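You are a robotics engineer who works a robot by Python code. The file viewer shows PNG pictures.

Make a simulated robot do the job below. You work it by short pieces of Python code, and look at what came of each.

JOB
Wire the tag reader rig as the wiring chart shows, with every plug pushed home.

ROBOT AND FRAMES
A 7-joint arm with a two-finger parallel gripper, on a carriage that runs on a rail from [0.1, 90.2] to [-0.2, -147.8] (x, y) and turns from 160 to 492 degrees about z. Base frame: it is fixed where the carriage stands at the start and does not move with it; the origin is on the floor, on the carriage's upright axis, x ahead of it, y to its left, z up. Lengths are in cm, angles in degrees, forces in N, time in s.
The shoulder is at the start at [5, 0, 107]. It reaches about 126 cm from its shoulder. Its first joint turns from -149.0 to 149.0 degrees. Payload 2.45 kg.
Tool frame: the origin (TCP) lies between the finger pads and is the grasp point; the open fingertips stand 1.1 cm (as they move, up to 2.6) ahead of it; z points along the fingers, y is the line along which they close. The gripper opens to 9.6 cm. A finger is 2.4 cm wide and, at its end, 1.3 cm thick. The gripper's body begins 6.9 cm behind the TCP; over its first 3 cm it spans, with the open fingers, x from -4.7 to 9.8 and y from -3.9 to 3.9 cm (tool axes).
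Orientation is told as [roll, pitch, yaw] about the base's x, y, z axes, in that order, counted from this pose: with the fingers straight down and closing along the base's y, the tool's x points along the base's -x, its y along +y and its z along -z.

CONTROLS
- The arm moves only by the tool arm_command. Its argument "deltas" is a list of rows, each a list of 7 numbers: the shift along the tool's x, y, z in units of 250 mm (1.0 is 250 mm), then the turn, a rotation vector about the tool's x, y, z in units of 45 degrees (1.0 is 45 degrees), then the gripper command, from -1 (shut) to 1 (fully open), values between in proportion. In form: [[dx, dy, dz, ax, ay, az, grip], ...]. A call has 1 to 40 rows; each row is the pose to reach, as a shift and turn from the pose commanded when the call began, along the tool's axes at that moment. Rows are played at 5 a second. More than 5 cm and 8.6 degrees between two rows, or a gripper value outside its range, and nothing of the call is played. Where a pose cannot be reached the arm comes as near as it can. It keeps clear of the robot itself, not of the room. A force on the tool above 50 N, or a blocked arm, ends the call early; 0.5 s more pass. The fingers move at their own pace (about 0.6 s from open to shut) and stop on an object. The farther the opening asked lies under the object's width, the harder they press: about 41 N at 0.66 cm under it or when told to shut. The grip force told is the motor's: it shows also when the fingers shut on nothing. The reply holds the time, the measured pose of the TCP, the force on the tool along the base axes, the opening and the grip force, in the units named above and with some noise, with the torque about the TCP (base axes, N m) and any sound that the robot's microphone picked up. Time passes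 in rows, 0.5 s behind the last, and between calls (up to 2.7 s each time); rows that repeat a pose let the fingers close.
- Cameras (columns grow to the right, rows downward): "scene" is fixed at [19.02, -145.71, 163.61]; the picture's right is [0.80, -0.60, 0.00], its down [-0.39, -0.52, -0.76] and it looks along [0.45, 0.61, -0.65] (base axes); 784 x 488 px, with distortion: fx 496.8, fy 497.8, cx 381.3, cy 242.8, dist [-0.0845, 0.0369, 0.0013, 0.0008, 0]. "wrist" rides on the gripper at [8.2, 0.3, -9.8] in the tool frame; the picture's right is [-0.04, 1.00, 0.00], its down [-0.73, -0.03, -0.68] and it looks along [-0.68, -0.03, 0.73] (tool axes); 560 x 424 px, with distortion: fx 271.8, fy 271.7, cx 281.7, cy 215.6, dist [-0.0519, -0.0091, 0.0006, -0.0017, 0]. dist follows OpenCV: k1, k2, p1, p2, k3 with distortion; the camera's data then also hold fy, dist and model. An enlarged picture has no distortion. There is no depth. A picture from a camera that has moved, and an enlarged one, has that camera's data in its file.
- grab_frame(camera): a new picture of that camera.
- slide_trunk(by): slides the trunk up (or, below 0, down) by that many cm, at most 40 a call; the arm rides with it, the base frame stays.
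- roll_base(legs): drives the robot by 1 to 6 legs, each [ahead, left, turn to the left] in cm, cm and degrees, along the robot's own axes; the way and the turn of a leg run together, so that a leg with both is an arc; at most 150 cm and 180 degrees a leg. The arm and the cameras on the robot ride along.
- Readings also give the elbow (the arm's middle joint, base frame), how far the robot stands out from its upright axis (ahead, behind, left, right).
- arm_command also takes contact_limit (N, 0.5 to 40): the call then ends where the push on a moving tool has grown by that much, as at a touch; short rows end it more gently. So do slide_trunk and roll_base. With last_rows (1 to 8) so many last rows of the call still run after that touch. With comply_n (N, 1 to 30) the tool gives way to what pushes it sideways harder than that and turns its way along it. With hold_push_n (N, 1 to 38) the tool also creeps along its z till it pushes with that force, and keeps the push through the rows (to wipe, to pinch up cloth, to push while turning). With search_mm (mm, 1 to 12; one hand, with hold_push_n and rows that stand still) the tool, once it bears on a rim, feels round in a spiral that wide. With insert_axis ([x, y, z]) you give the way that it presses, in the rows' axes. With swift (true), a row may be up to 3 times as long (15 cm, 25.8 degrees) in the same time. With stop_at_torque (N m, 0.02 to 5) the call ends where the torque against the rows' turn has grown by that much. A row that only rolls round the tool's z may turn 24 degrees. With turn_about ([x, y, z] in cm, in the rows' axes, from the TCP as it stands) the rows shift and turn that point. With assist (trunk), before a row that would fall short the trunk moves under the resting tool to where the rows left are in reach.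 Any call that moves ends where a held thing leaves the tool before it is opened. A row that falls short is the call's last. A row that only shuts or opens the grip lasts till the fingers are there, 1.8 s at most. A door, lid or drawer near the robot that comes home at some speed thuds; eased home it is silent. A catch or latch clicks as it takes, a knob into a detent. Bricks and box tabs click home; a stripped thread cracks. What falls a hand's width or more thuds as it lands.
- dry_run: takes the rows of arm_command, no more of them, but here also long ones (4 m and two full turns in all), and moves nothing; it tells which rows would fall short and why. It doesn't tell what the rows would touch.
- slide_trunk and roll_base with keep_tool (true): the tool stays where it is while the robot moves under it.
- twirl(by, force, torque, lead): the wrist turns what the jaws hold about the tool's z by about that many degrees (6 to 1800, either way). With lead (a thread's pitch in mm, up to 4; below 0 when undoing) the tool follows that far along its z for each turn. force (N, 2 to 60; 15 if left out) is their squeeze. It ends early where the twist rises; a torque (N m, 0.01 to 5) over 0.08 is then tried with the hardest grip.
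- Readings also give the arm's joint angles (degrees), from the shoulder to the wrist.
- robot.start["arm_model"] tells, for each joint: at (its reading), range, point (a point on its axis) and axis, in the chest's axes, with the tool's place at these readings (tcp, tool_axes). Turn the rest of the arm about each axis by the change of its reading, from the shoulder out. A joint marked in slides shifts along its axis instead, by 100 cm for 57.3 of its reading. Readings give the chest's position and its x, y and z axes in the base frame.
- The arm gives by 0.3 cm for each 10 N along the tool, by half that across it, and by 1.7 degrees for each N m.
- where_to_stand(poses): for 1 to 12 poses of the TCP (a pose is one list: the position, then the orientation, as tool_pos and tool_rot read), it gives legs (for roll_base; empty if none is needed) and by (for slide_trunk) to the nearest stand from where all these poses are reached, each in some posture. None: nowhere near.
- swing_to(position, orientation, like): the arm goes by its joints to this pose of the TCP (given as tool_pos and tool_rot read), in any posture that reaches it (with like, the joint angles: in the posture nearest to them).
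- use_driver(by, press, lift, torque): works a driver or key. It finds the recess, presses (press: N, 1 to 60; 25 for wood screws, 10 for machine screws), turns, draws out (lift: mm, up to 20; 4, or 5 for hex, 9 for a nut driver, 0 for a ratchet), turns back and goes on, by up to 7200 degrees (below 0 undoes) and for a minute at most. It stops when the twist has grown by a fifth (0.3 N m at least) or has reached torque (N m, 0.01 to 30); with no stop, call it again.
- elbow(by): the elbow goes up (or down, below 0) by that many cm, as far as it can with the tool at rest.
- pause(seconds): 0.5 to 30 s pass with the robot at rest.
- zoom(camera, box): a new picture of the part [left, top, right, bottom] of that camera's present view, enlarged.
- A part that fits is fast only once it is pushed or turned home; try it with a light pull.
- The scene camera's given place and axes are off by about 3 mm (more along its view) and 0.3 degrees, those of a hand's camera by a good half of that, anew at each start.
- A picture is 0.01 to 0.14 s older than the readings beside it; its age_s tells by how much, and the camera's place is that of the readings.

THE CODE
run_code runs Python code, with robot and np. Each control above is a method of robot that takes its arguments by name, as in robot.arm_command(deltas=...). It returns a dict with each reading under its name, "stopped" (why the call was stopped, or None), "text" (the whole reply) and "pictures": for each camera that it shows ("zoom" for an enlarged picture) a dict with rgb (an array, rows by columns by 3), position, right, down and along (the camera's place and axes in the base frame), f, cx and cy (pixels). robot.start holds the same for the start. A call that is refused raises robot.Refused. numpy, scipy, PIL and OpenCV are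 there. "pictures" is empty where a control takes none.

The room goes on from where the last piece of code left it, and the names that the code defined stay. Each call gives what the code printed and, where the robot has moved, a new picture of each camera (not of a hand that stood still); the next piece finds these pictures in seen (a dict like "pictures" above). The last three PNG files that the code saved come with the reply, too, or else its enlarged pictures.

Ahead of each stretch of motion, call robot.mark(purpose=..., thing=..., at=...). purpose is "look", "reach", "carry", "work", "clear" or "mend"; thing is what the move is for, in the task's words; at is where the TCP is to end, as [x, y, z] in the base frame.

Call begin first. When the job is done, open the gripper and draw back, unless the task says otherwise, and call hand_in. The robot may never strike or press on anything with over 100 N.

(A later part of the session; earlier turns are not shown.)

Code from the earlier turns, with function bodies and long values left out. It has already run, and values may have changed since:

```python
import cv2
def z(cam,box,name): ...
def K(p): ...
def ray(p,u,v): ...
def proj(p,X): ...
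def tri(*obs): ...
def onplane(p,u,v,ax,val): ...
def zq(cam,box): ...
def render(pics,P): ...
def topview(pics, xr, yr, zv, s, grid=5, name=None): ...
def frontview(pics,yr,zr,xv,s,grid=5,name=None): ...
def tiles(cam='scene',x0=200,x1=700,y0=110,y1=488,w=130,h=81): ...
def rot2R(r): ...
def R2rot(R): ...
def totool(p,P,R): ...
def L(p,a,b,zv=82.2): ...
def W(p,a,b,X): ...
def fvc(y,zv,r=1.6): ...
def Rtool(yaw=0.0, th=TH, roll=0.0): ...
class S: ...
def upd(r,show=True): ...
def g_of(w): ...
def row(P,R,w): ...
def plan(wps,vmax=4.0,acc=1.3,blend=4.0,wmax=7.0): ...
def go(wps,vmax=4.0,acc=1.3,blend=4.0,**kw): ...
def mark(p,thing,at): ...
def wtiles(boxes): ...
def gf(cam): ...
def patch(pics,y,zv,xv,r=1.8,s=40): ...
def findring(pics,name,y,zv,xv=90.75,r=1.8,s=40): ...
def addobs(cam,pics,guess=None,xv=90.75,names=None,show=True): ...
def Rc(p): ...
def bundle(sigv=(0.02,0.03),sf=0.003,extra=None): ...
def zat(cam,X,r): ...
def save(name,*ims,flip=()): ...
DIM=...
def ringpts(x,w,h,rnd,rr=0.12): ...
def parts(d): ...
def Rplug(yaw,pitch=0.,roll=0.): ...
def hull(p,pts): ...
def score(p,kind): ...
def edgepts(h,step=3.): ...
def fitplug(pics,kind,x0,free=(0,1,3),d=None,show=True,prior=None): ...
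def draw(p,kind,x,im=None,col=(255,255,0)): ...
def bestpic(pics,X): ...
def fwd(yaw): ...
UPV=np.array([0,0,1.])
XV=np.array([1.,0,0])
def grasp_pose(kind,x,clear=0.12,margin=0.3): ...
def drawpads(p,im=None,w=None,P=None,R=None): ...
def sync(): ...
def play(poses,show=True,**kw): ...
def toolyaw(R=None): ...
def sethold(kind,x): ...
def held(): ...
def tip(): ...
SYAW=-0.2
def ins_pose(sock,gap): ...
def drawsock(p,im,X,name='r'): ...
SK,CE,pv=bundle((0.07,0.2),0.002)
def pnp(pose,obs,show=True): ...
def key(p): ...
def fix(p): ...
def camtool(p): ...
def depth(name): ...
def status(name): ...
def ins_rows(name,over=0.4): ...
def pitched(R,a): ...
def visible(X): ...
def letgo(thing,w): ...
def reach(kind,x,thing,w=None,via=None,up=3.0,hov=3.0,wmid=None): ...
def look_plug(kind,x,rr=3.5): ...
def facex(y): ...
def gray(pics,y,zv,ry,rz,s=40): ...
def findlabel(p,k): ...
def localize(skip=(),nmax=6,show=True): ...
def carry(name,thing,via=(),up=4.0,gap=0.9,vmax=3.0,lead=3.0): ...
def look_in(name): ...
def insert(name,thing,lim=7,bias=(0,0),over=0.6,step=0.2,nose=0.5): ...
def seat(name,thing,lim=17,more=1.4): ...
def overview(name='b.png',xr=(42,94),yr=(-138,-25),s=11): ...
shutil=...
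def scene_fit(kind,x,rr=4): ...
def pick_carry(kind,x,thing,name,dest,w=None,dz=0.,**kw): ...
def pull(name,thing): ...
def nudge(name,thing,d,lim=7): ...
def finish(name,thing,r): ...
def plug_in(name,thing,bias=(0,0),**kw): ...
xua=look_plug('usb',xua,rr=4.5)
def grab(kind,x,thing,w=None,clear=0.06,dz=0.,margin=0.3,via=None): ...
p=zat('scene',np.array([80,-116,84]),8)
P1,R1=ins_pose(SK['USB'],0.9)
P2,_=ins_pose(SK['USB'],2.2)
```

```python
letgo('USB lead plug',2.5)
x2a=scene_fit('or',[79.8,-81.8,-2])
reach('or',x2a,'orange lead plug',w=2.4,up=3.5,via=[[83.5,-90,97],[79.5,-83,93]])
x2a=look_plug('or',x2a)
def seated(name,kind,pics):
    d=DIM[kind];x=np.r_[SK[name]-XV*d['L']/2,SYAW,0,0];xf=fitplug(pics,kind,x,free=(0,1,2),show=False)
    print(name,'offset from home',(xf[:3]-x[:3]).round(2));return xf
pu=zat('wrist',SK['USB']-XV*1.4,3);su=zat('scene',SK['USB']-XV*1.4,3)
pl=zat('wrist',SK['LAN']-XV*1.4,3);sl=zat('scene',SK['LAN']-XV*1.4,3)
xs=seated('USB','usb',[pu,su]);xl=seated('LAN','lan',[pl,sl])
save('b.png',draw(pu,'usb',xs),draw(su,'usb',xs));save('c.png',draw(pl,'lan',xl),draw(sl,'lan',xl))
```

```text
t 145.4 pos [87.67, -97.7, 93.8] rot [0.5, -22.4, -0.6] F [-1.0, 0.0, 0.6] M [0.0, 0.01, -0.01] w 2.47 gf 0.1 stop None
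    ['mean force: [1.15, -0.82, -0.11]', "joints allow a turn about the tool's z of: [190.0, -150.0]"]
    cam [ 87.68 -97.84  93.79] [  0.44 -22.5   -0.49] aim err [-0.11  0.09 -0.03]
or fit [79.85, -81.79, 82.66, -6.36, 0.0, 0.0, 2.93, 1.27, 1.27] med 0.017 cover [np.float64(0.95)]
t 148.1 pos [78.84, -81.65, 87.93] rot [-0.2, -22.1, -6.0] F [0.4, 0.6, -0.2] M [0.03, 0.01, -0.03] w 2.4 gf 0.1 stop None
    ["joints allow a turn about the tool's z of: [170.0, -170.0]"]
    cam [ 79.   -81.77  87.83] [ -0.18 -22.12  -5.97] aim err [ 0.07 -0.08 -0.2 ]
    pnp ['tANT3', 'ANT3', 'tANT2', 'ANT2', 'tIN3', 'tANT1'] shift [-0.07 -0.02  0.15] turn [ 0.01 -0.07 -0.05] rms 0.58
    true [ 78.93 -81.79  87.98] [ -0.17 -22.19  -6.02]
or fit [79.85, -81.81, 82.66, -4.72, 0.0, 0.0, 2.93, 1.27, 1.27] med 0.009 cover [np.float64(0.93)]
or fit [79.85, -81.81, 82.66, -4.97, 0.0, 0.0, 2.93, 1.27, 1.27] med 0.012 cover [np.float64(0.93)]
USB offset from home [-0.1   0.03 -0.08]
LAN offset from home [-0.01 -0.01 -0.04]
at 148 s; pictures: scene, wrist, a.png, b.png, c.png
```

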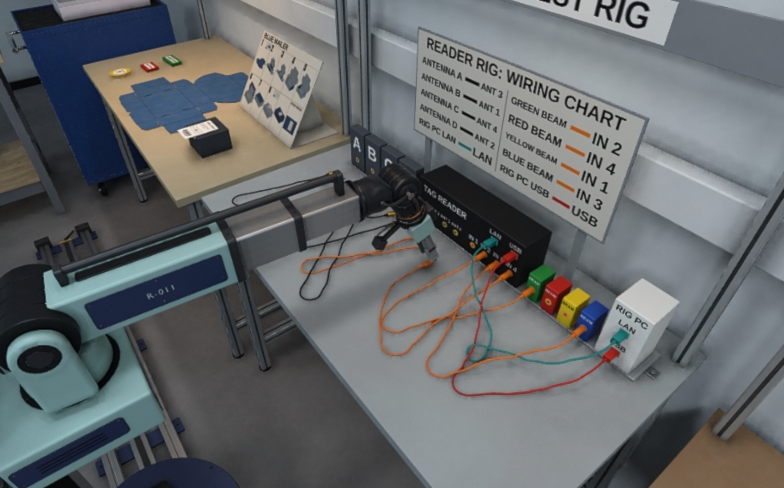

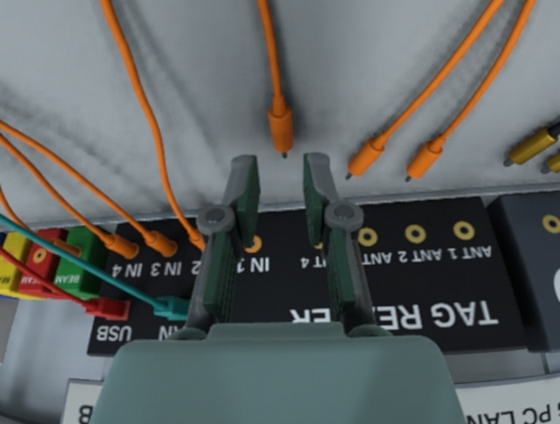

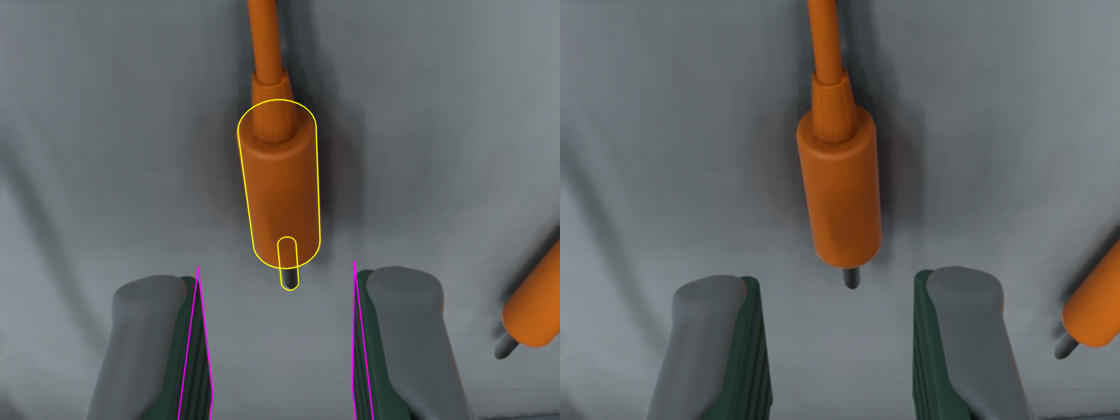

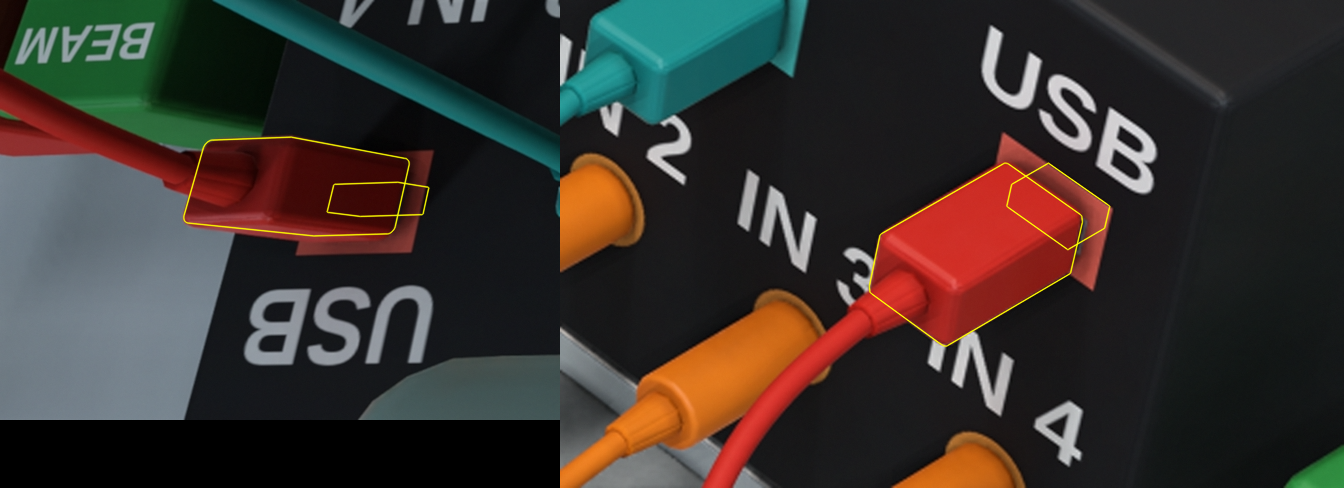

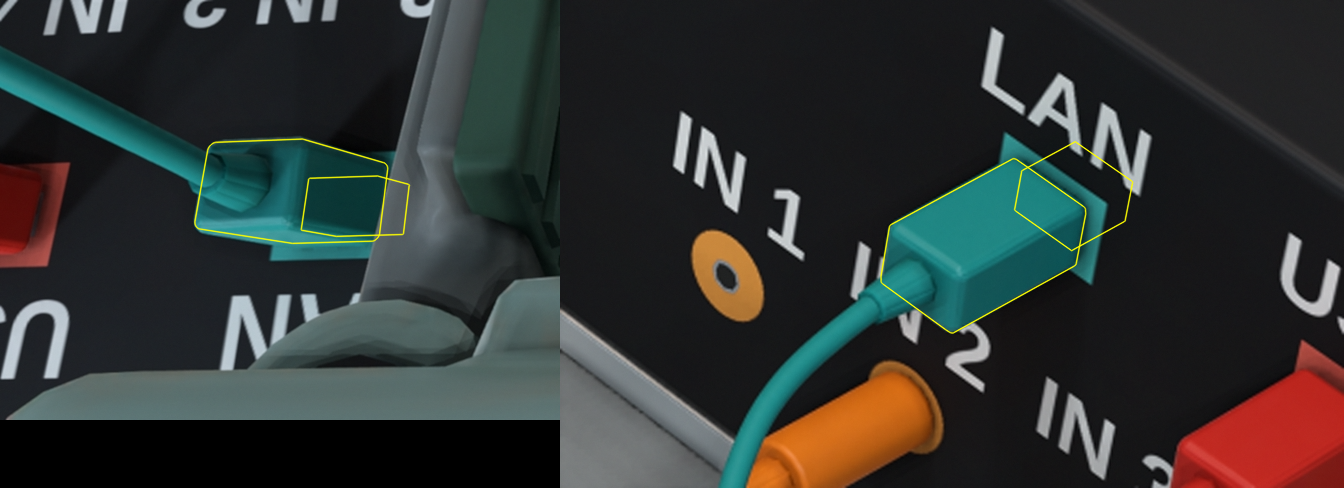

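```python
ims=[]
for nm,kind in (('USB','usb'),('PUSB','usb'),('LAN','lan'),('PLAN','lan')):
    p=zat('scene',SK[nm]-XV*1.2,2.2);d=DIM[kind];x=np.r_[SK[nm]-XV*d['L']/2,SYAW,0,0]
    xf=fitplug([p],kind,x,free=(0,1),show=False);xg_=fitplug([p],kind,x,free=(0,2),show=False);print(nm,(xf[:3]-x[:3]).round(2),(xg_[:3]-x[:3]).round(2))
    u,v=proj(p,SK[nm]-XV*0.5).astype(int);c=p['rgb'][max(v-150,0):v+150,max(u-170,0):u+170];ims.append(cv2.resize(c,None,fx=2,fy=2,interpolation=cv2.INTER_CUBIC))
save('a.png',ims[0],ims[1]);save('b.png',ims[2],ims[3])
```

```text
USB [-0.18 -0.02  0.  ] [-0.15  0.   -0.03]
PUSB [0.25 0.03 0.  ] [0.15 0.   0.11]
LAN [ 0.33 -0.05  0.  ] [ 0.39  0.   -0.06]
PLAN [ 0.29 -0.01  0.  ] [ 0.32  0.   -0.02]
at 148 s; pictures: a.png, b.png
```

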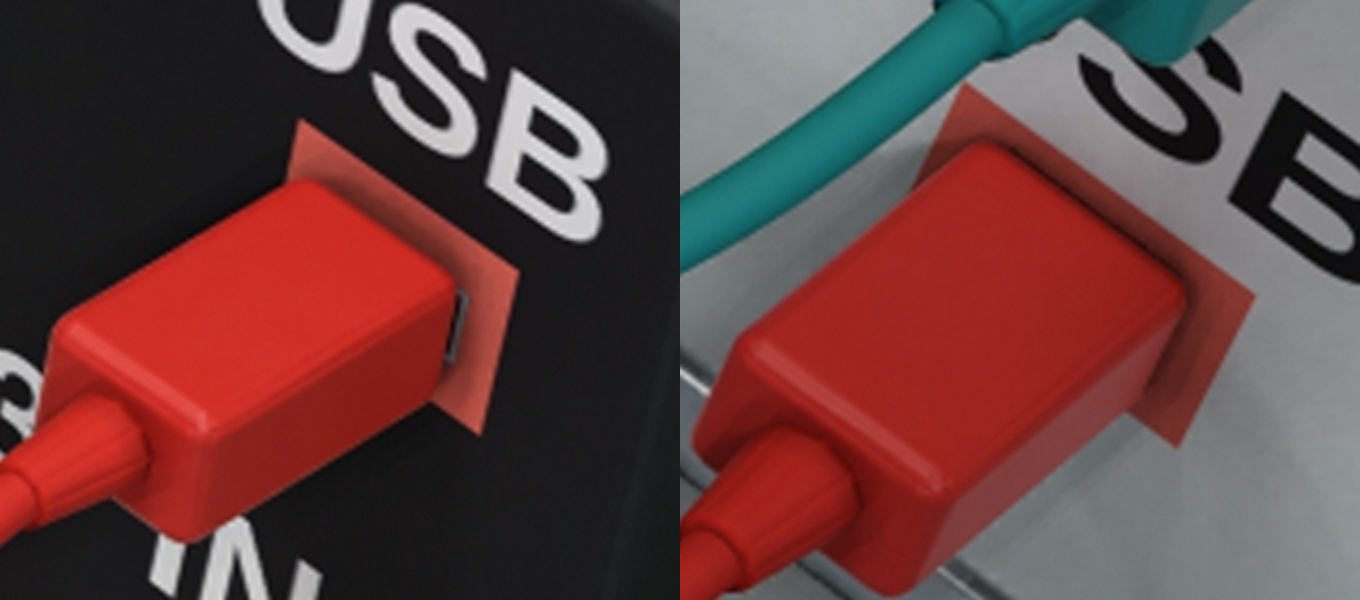

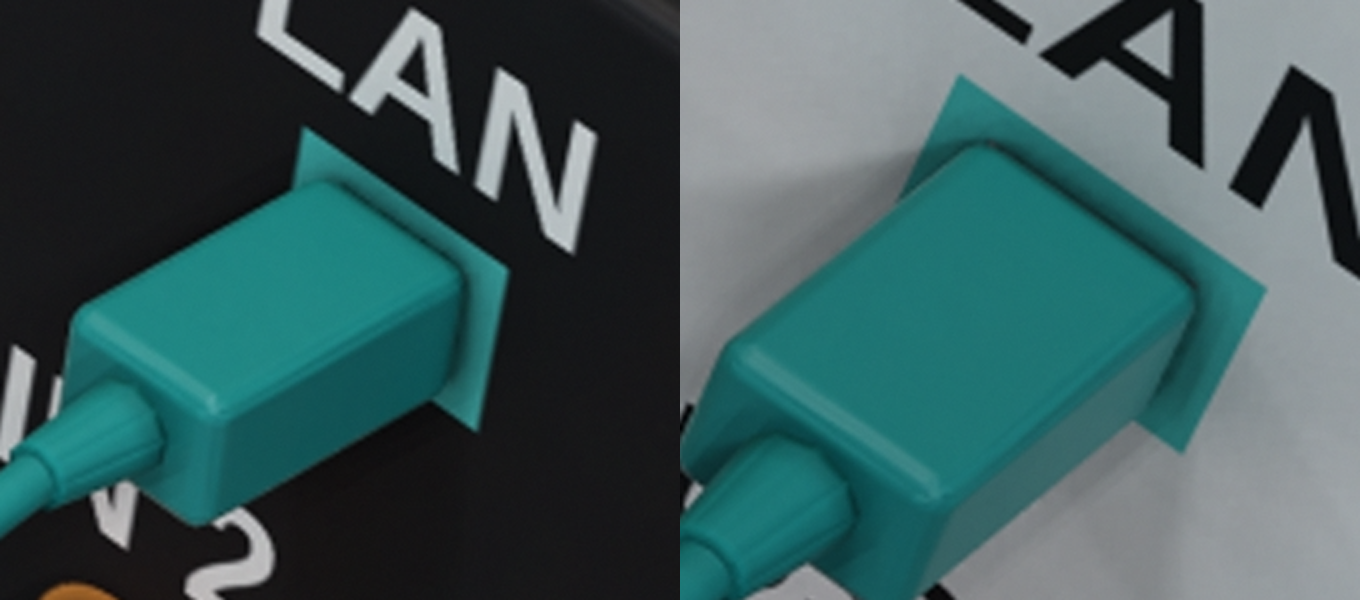

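```python
def gapview(names,fn='a.png',r=1.8):
    ims=[]
    for nm in names:
        kind='usb' if nm[-3:]=='USB' else 'lan' if nm[-3:]=='LAN' else 'gold' if nm[:3]=='ANT' or nm in 'ABCD' else 'or'
        p=zat('scene',SK[nm]-XV*1.2,2.2);d=DIM[kind];x=np.r_[SK[nm]-XV*d['L']/2,SYAW,0,0]
        im=draw(p,kind,x);k=p['f']/((SK[nm]-p['position'])@p['along']);u,v=proj(p,SK[nm]-XV*1.2);h=int(2.3*k)
        cut=lambda a:cv2.resize(cv2.getRectSubPix(a,(2*h,2*h),(float(u),float(v))),(300,300),interpolation=cv2.INTER_CUBIC)
        a=cut(p['rgb']).copy();cv2.putText(a,nm,(4,16),0,0.6,(255,255,0),1);ims.append(np.vstack([a,cut(im)]))
    save(fn,*ims)
gapview(['IN2','IN3','IN4','G','Bl']);gapview(['USB','PUSB','LAN','PLAN'],'b.png')
```

```text
at 148 s; pictures: a.png, b.png
```

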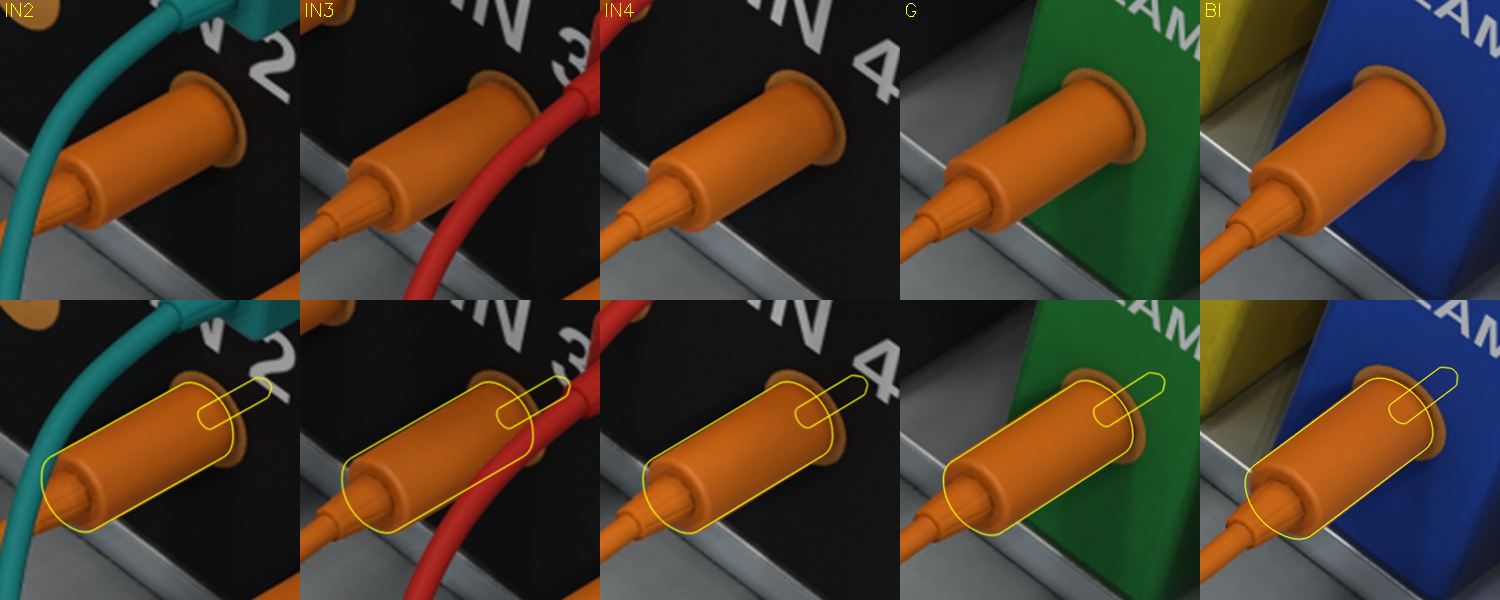

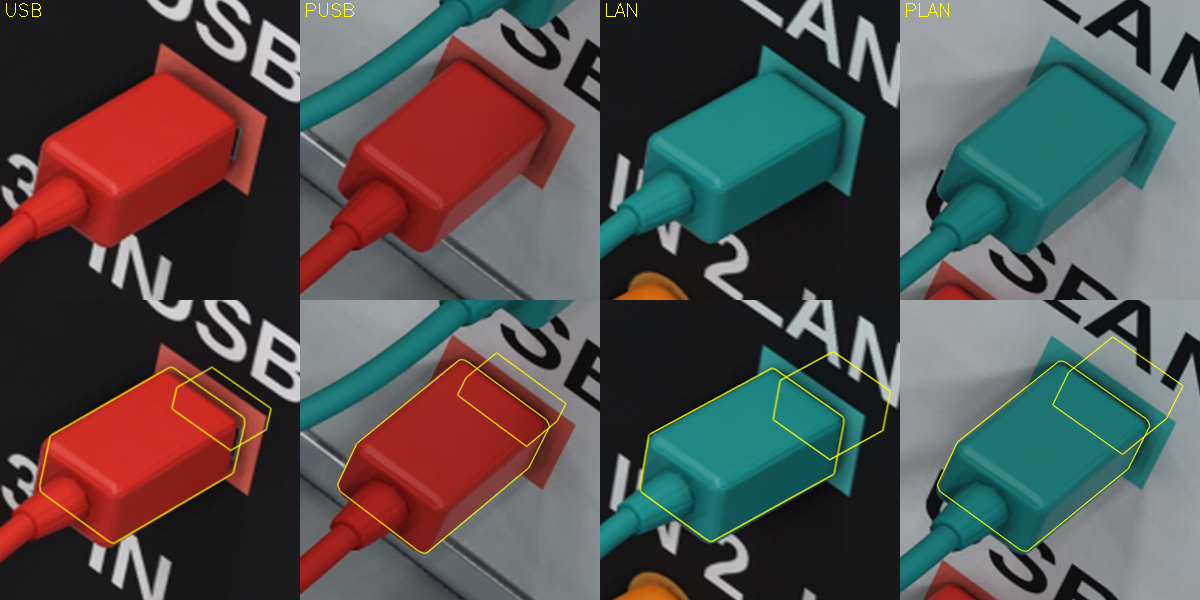

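```python
def pick_carry(kind,x,thing,name,dest,w=None,dz=0.,gvia=None,**kw):
    xg=grab(kind,x,thing,w=w,dz=dz,margin=0.45,via=gvia)
    if xg is None or abs(S.last['gripper_width']-DIM[kind]['W'])>0.15 or abs(S.pc[1])>0.1: print('CHECK GRIP');return False
    shutil.copy('a.png','b.png');carry(name,thing+' to '+dest,**kw);return True
pick_carry('or',x2a,'orange lead plug','R','RED BEAM',up=9,lead=1.5,via=[[79.5,-92,97],[82.5,-108.5,96]],vmax=3.0)
T=overview('c.png')
```

```text
t 149.9 pos [78.57, -81.74, 85.08] rot [-0.1, -22.2, -5.0] F [-0.1, -0.7, -0.2] M [-0.01, 0.01, 0.01] w 2.4 gf 0.1 stop None
    ["joints allow a turn about the tool's z of: [170.0, -170.0]"]
    cam [ 78.6  -81.75  85.07] [ -0.23 -22.19  -4.98] aim err [-0.18 -0.03  0.04]
t 150.4 pos [78.57, -81.73, 85.07] rot [0.2, -21.7, -5.1] F [-0.1, -0.2, -0.5] M [-0.01, -0.02, 0.02] w 1.34 gf 41.1 stop None
    ['mean force: [-0.14, 0.26, 0.53]', "joints allow a turn about the tool's z of: [170.0, -170.0]"]
    cam [ 78.69 -81.76  85.06] [  0.02 -21.83  -5.07] aim err [ 0.08 -0.01 -0.01]
    pnp ['ANT3', 'ANT2', 'tANT2', 'tIN3', 'ANT1', 'tANT1'] shift [ 0.03 -0.    0.02] turn [ 0.07  0.01 -0.09] rms 0.26
    true [ 78.71 -81.76  85.08] [  0.1  -21.82  -5.19]
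or fit [79.86, -81.88, 82.66, -5.15, 0.0, 0.0, 2.93, 1.27, 1.27] med 0.013 cover [np.float64(0.89)]
in hand [-0.17 -0.02  2.67] [ 0.   -0.18 -0.09]
t 154.6 pos [85.33, -108.93, 88.4] rot [0.0, -22.1, -0.1] F [0.4, -0.2, -0.5] M [-0.02, -0.02, -0.02] w 1.27 gf 40.8 stop None
    ["joints allow a turn about the tool's z of: [200.0, -140.0]"]
    cam [  85.31 -108.81   88.34] [ -0.23 -22.1    0.02] aim err [ 0.07  0.14 -0.07]
    pnp ['tBl', 'tIN4', 'tIN3', 'tPUSB'] shift [-0.02 -0.06  0.06] turn [ 0.05 -0.01 -0.17] rms 0.31
    true [  85.29 -108.87   88.4 ] [ -0.18 -22.12  -0.17]
    tip depth -0.84 of 1.30, off y 0.07 z 0.01
at 155 s; pictures: scene, wrist, b.png, a.png, c.png
```

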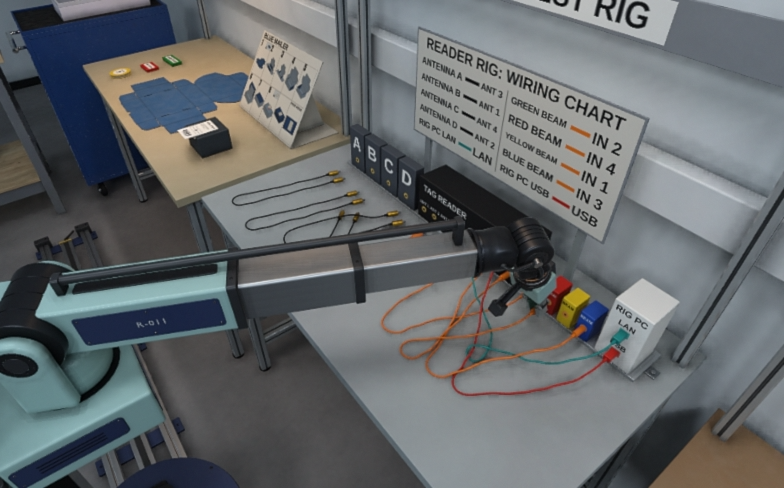

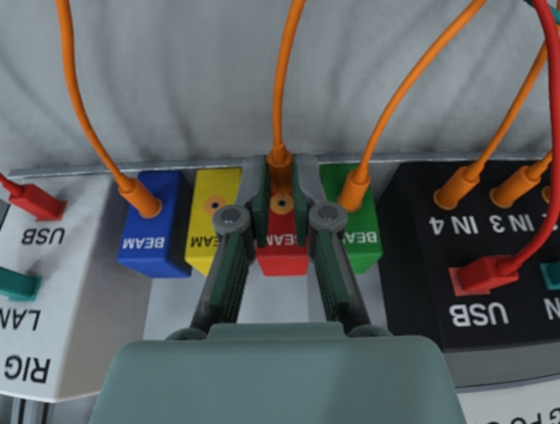

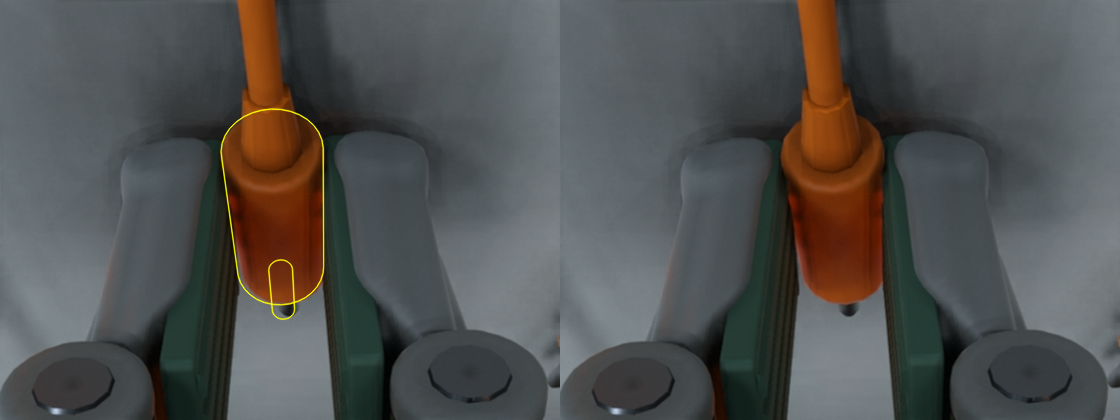

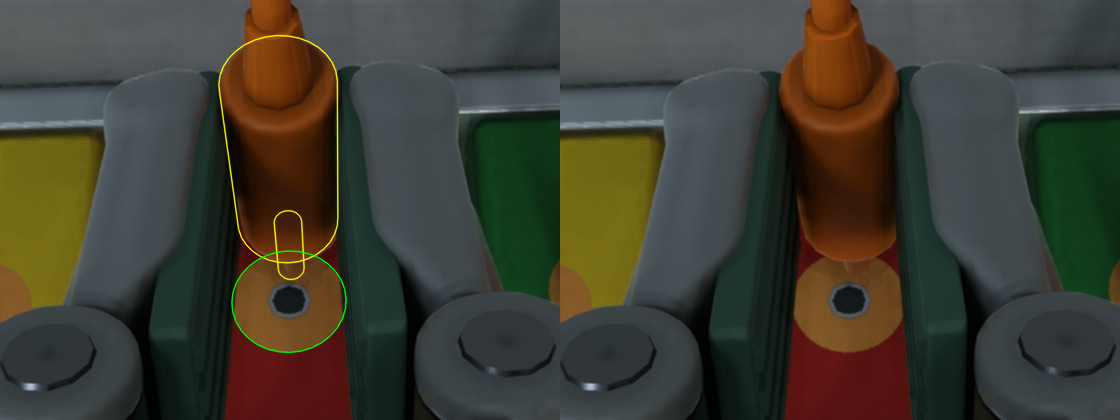

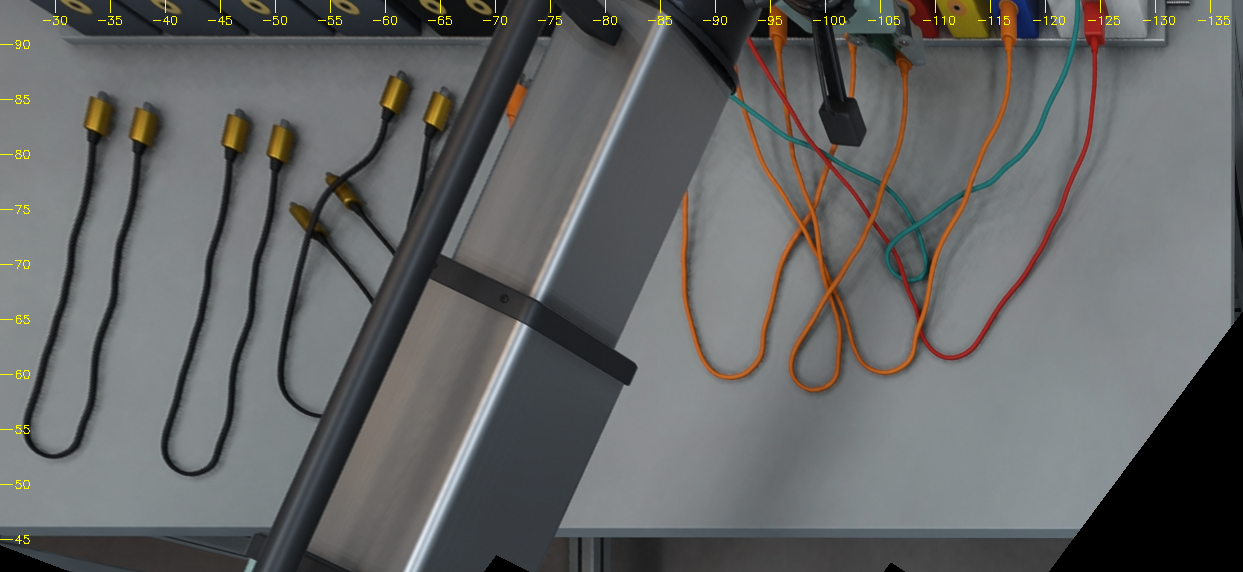

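```python
ok=plug_in('R','orange lead plug into RED BEAM',lim=16,over=1.3,nose=0.7,bias=(0,-0.02))
print('TCP to face',SK['R'][0]-S.P[0])
if ok: letgo('orange lead plug',2.2)
pu=zat('wrist',SK['USB']-XV*1.4,3);save('b.png',draw(pu,'usb',np.r_[SK['USB']-XV*1.375,SYAW,0,0]),pu)
```

```text
t 158.4 pos [87.56, -108.93, 88.4] rot [0.1, -21.7, -0.2] F [-2.8, -2.1, 0.2] M [-0.08, 0.07, -0.09] w 1.27 gf 40.8 stop stopped in row 17: the force on the tool changed by as much as was asked; the commanded pose now lies on the row's line, as far along as the tool got
    ["joints allow a turn about the tool's z of: [200.0, -140.0]", 'heard: snap', "stopped in row 17: the force on the tool changed by as much as was asked; the commanded pose now lies on the row's line, as far along as the tool got"]
    cam [  87.44 -108.81   88.39] [  0.08 -21.74  -0.16] aim err [-1.3   0.13 -0.  ]
    pnp ['Y', 'tBl', 'tIN4', 'tUSB', 'tIN3'] shift [ 0.08 -0.15  0.07] turn [-0.06  0.09 -0.2 ] rms 0.38
    true [  87.52 -108.96   88.47] [  0.02 -21.65  -0.34]
    tip depth 1.37 of 1.30, off y -0.02 z 0.04
t 159.3 pos [87.53, -108.94, 88.36] rot [0.1, -22.6, 0.1] F [3.2, -1.7, -0.3] M [-0.09, -0.01, -0.16] w 1.27 gf 40.7 stop None
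    ['mean force: [2.5, -3.05, 0.01]', "joints allow a turn about the tool's z of: [200.0, -140.0]"]
    cam [  87.47 -108.92   88.31] [ -0.04 -22.59   0.05] aim err [ 0.26  0.04 -0.06]
    pnp ['Y', 'tBl', 'tIN4', 'tUSB', 'tIN3'] shift [ 0.01 -0.05  0.11] turn [-0.01  0.12 -0.15] rms 0.45
    true [  87.48 -108.97   88.42] [ -0.06 -22.47  -0.09]
    tip depth 1.36 of 1.30, off y -0.02 z 0.05
    pull: moved 0.00 HOLDS
TCP to face 2.576373839451861
t 160.3 pos [87.53, -108.92, 88.35] rot [0.1, -22.6, 0.0] F [0.3, -0.2, 0.1] M [-0.01, -0.02, -0.03] w 2.13 gf 0.1 stop None
    ['mean force: [0.18, -0.08, 0.07]', "joints allow a turn about the tool's z of: [200.0, -140.0]"]
    cam [  87.48 -108.9    88.31] [ -0.06 -22.58  -0.01] aim err [ 0.    0.07 -0.11]
at 160 s; pictures: scene, wrist, a.png, b.png
```

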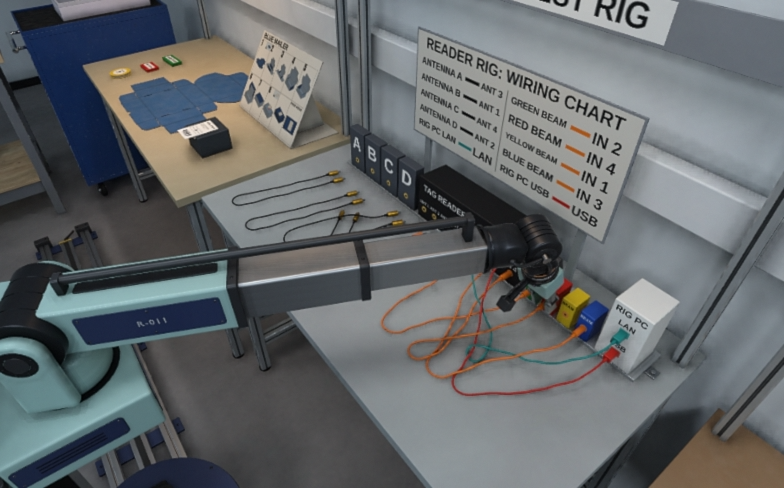

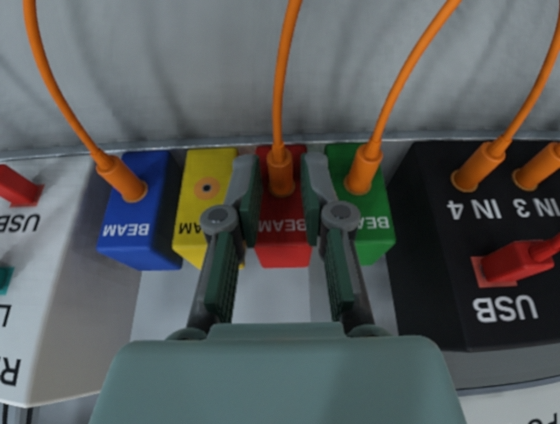

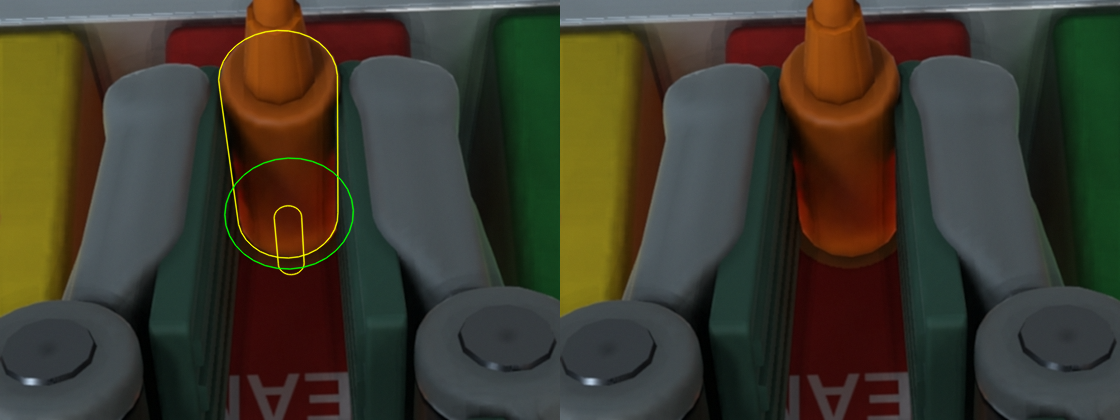

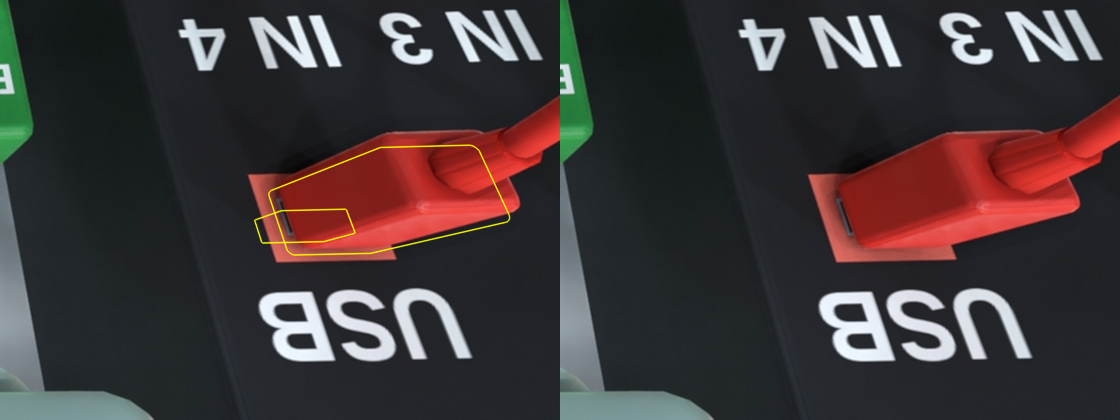

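```python
Pu=np.array([SK['USB'][0]-2.8,SK['USB'][1],SK['USB'][2]+2.36]);Ru=Rtool(SYAW);mark('mend','USB lead plug in reader USB',Pu)
go([(S.P-S.R[:,2]*3.5,S.R,S.w),(np.array([85.8,-106,96.5]),Ru,2.7),(Pu+[-0.9,0,3.8],Ru,2.7),(Pu+[-0.5,0,2.2],Ru,2.7)],vmax=3,acc=0.9,blend=2.5);localize()
S.h=zat('wrist',SK['USB']-XV*1.5,3);xs=fitplug([S.h],'usb',np.r_[SK['USB']-XV*1.55,SYAW,2,0],free=(0,1,3))
save('a.png',drawpads(S.h,draw(S.h,'usb',xs)),S.h)
```

```text
t 162.8 pos [86.58, -97.9, 96.19] rot [0.5, -21.8, -0.2] F [-0.1, 0.3, -0.3] M [0.02, -0.01, -0.01] w 2.64 gf 0.1 stop None
    ["joints allow a turn about the tool's z of: [190.0, -150.0]"]
    cam [ 86.61 -97.93  96.15] [  0.52 -22.    -0.29] aim err [-0.18  0.04  0.1 ]
    pnp ['tUSB', 'tLAN', 'tIN3', 'tG', 'tR', 'tIN1'] shift [ 0.01 -0.08  0.07] turn [ 0.01  0.05 -0.1 ] rms 0.32
    true [ 86.62 -98.01  96.22] [  0.52 -21.95  -0.39]
usb fit [88.63, -98.08, 91.49, -7.1, 2.0, 0.0, 2.75, 1.56, 1.2] med 0.012 cover [np.float64(0.54)]
at 163 s; pictures: scene, wrist, a.png
```

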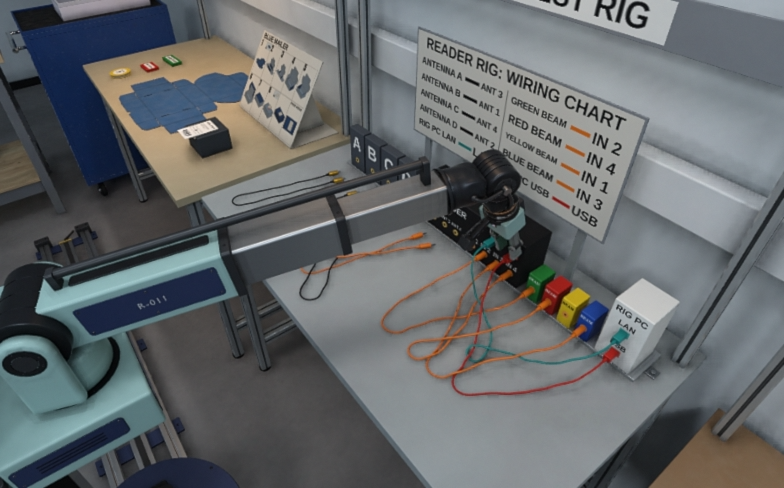

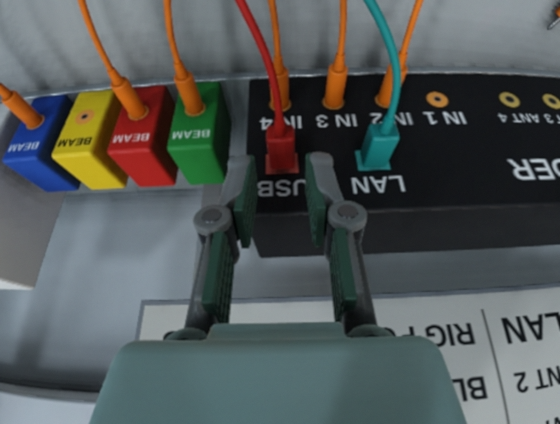

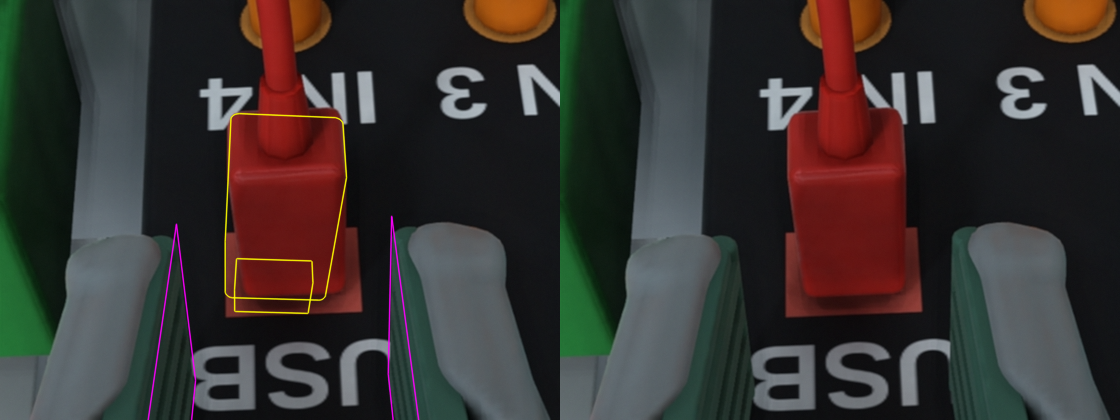

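```python
mark('mend','USB lead plug in reader USB',Pu)
Pu2=Pu+[0.0,0.0,-0.03]
ps=plan([(Pu2,Ru,2.7)],vmax=1.0,acc=0.5)
r=play(ps+[(Pu2,Ru,2.7)],contact_limit=5)
if not r['stopped']:
    r=play([(S.P,S.R,0.)]);localize();P_before=S.P.copy()
    sethold('usb',np.r_[SK['USB']-XV*(1.375+0.17)-UPV*0.05,SYAW,0,0])
    f=fwd(SYAW);rows=[(S.P+f*a,pitched(S.R,min(a,1.0)*0.6),0) for a in np.arange(0.25,1.76,0.25)]
    r=play(rows,contact_limit=18);localize();look_in('USB');print('moved',S.P-P_before,'TCP to face',SK['USB'][0]-S.P[0])
```

```text
t 164.5 pos [87.31, -97.9, 93.91] rot [0.3, -21.6, -0.1] F [-0.1, 0.5, 0.3] M [0.02, -0.01, 0.01] w 2.64 gf 0.1 stop None
    ["joints allow a turn about the tool's z of: [190.0, -150.0]"]
    cam [ 87.28 -97.9   93.81] [  0.04 -21.61  -0.02] aim err [-0.01  0.08 -0.01]
t 165.2 pos [87.28, -97.87, 93.9] rot [-0.2, -22.0, 0.1] F [0.5, 0.6, 0.6] M [0.0, 0.02, 0.03] w 1.6 gf 41.1 stop None
    ['mean force: [-0.48, 0.03, 0.33]', "joints allow a turn about the tool's z of: [190.0, -150.0]"]
    cam [ 87.3  -97.89  93.77] [ -0.22 -21.95   0.09] aim err [ 0.02  0.01 -0.04]
    pnp ['tLAN', 'tG', 'tR', 'tIN1', 'IN1', 'tY'] shift [-0.01 -0.08  0.06] turn [-0.05  0.12 -0.15] rms 0.62
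    true [ 87.28 -97.97  93.83] [ -0.28 -21.83  -0.04]
in hand [-0.28  0.01  2.69] [-0.06 -0.17  0.26]
t 166.9 pos [87.41, -97.92, 93.86] rot [0.0, -21.4, -0.2] F [-2.8, 1.4, 0.8] M [0.02, 0.1, -0.06] w 1.6 gf 40.9 stop stopped in row 6: the force on the tool changed by as much as was asked; the commanded pose now lies on the row's line, as far along as the tool got
    ["joints allow a turn about the tool's z of: [190.0, -150.0]", "stopped in row 6: the force on the tool changed by as much as was asked; the commanded pose now lies on the row's line, as far along as the tool got"]
    cam [ 87.51 -97.94  93.75] [ -0.27 -21.36  -0.06] aim err [-1.52  0.04 -0.08]
    pnp ['tLAN', 'tG', 'tR', 'tIN1', 'IN1', 'tY'] shift [-0.09 -0.02  0.11] turn [ 0.1   0.15 -0.2 ] rms 0.55
    true [ 87.42 -97.96  93.86] [ -0.16 -21.22  -0.29]
    tip depth 0.72 of 0.78, off y -0.01 z -0.05
moved [0.14 0.01 0.04] TCP to face 2.669312244983658
at 167 s; pictures: scene, wrist, a.png
```

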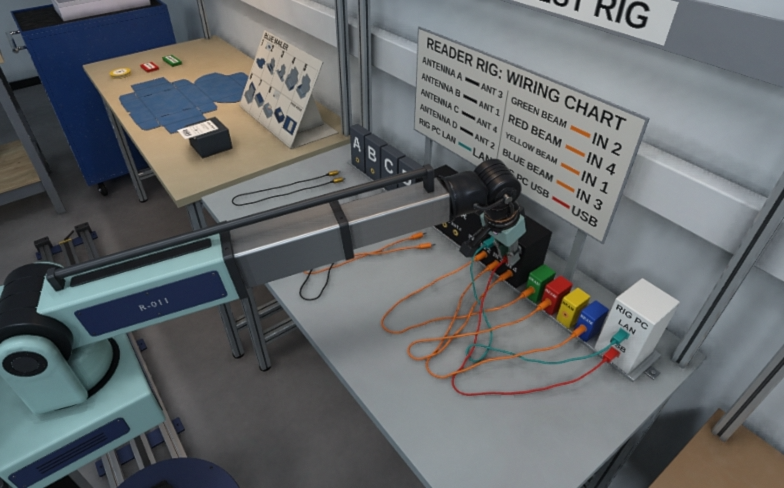

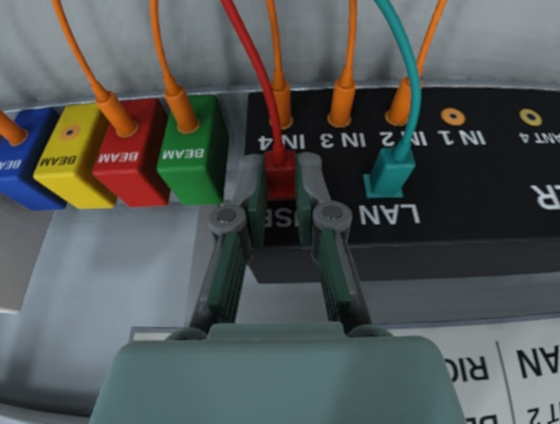

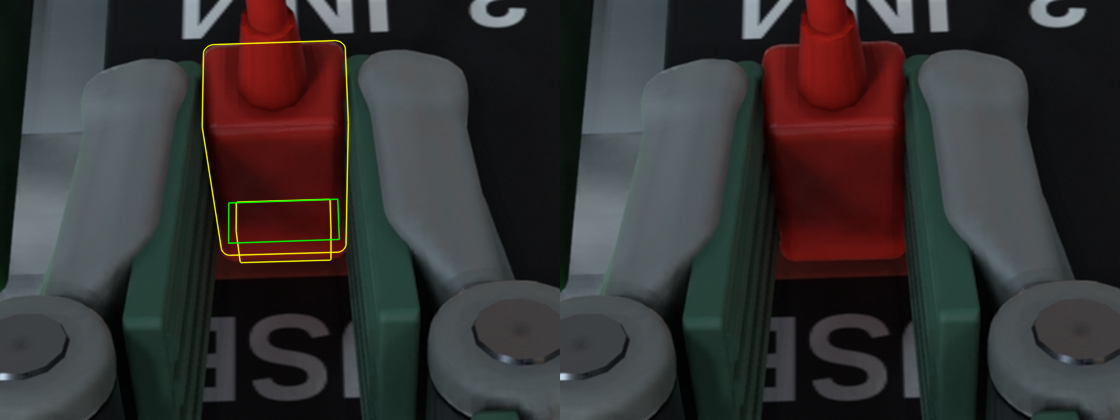

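```python
ok=pull('USB','USB lead plug in reader USB')
if ok:
    letgo('USB lead plug',2.5)
    x1b=scene_fit('or',[83.6,-76.5,-23])
    reach('or',x1b,'orange lead plug',w=2.3,up=3.5,via=[[84,-89,97],[82.5,-78.5,92.5]])
    x1b=look_plug('or',x1b)
    gapview(['USB','PUSB','R'],'b.png');T=overview('c.png')
```

```text
t 167.7 pos [87.36, -97.92, 93.81] rot [0.1, -22.4, -0.2] F [1.8, 1.7, 2.4] M [0.01, -0.07, 0.03] w 1.6 gf 40.7 stop None
    ['mean force: [1.8, 0.8, 1.69]', "joints allow a turn about the tool's z of: [190.0, -150.0]"]
    cam [ 87.36 -97.95  93.79] [ -0.02 -22.39  -0.17] aim err [0.24 0.01 0.02]
    pnp ['tLAN', 'tG', 'tR', 'tIN1', 'IN1', 'tY'] shift [ 0.   -0.02  0.02] turn [ 0.01  0.13 -0.16] rms 0.58
    true [ 87.36 -97.97  93.81] [ -0.02 -22.26  -0.33]
    tip depth 0.71 of 0.78, off y -0.01 z -0.04
    pull: moved 0.02 HOLDS
t 168.5 pos [87.28, -97.8, 93.71] rot [-0.3, -22.1, 0.0] F [0.0, -0.7, 0.3] M [0.02, 0.0, 0.0] w 2.47 gf 0.1 stop None
    ['mean force: [1.09, -0.1, 0.57]', "joints allow a turn about the tool's z of: [190.0, -150.0]"]
    cam [ 87.25 -97.75  93.7 ] [ -0.46 -22.08   0.04] aim err [-0.12  0.22 -0.1 ]
or fit [83.44, -76.52, 82.66, -25.93, 0.0, 0.0, 2.93, 1.27, 1.27] med 0.01 cover [np.float64(0.95)]
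t 171.7 pos [82.53, -76.48, 88.19] rot [0.0, -21.8, -25.5] F [-0.4, 0.5, -0.3] M [-0.04, 0.03, -0.01] w 2.28 gf 0.1 stop None
    ["joints allow a turn about the tool's z of: [140.0, -200.0]"]
    cam [ 82.47 -76.45  88.18] [ -0.05 -21.94 -25.52] aim err [-0.14 -0.33  0.15]
    pnp ['tANT4', 'ANT4', 'tANT2', 'ANT2', 'tT0', 'tANT1'] shift [ 0.06  0.1  -0.05] turn [-0.    0.02  0.01] rms 0.45
    true [ 82.53 -76.35  88.14] [ -0.07 -21.92 -25.5 ]
or fit [83.47, -76.51, 82.66, -25.05, 0.0, 0.0, 2.93, 1.27, 1.27] med 0.008 cover [np.float64(0.92)]
or fit [83.46, -76.5, 82.67, -25.0, 0.0, 0.0, 2.93, 1.27, 1.27] med 0.007 cover [np.float64(0.92)]
at 172 s; pictures: scene, wrist, a.png, b.png, c.png
```

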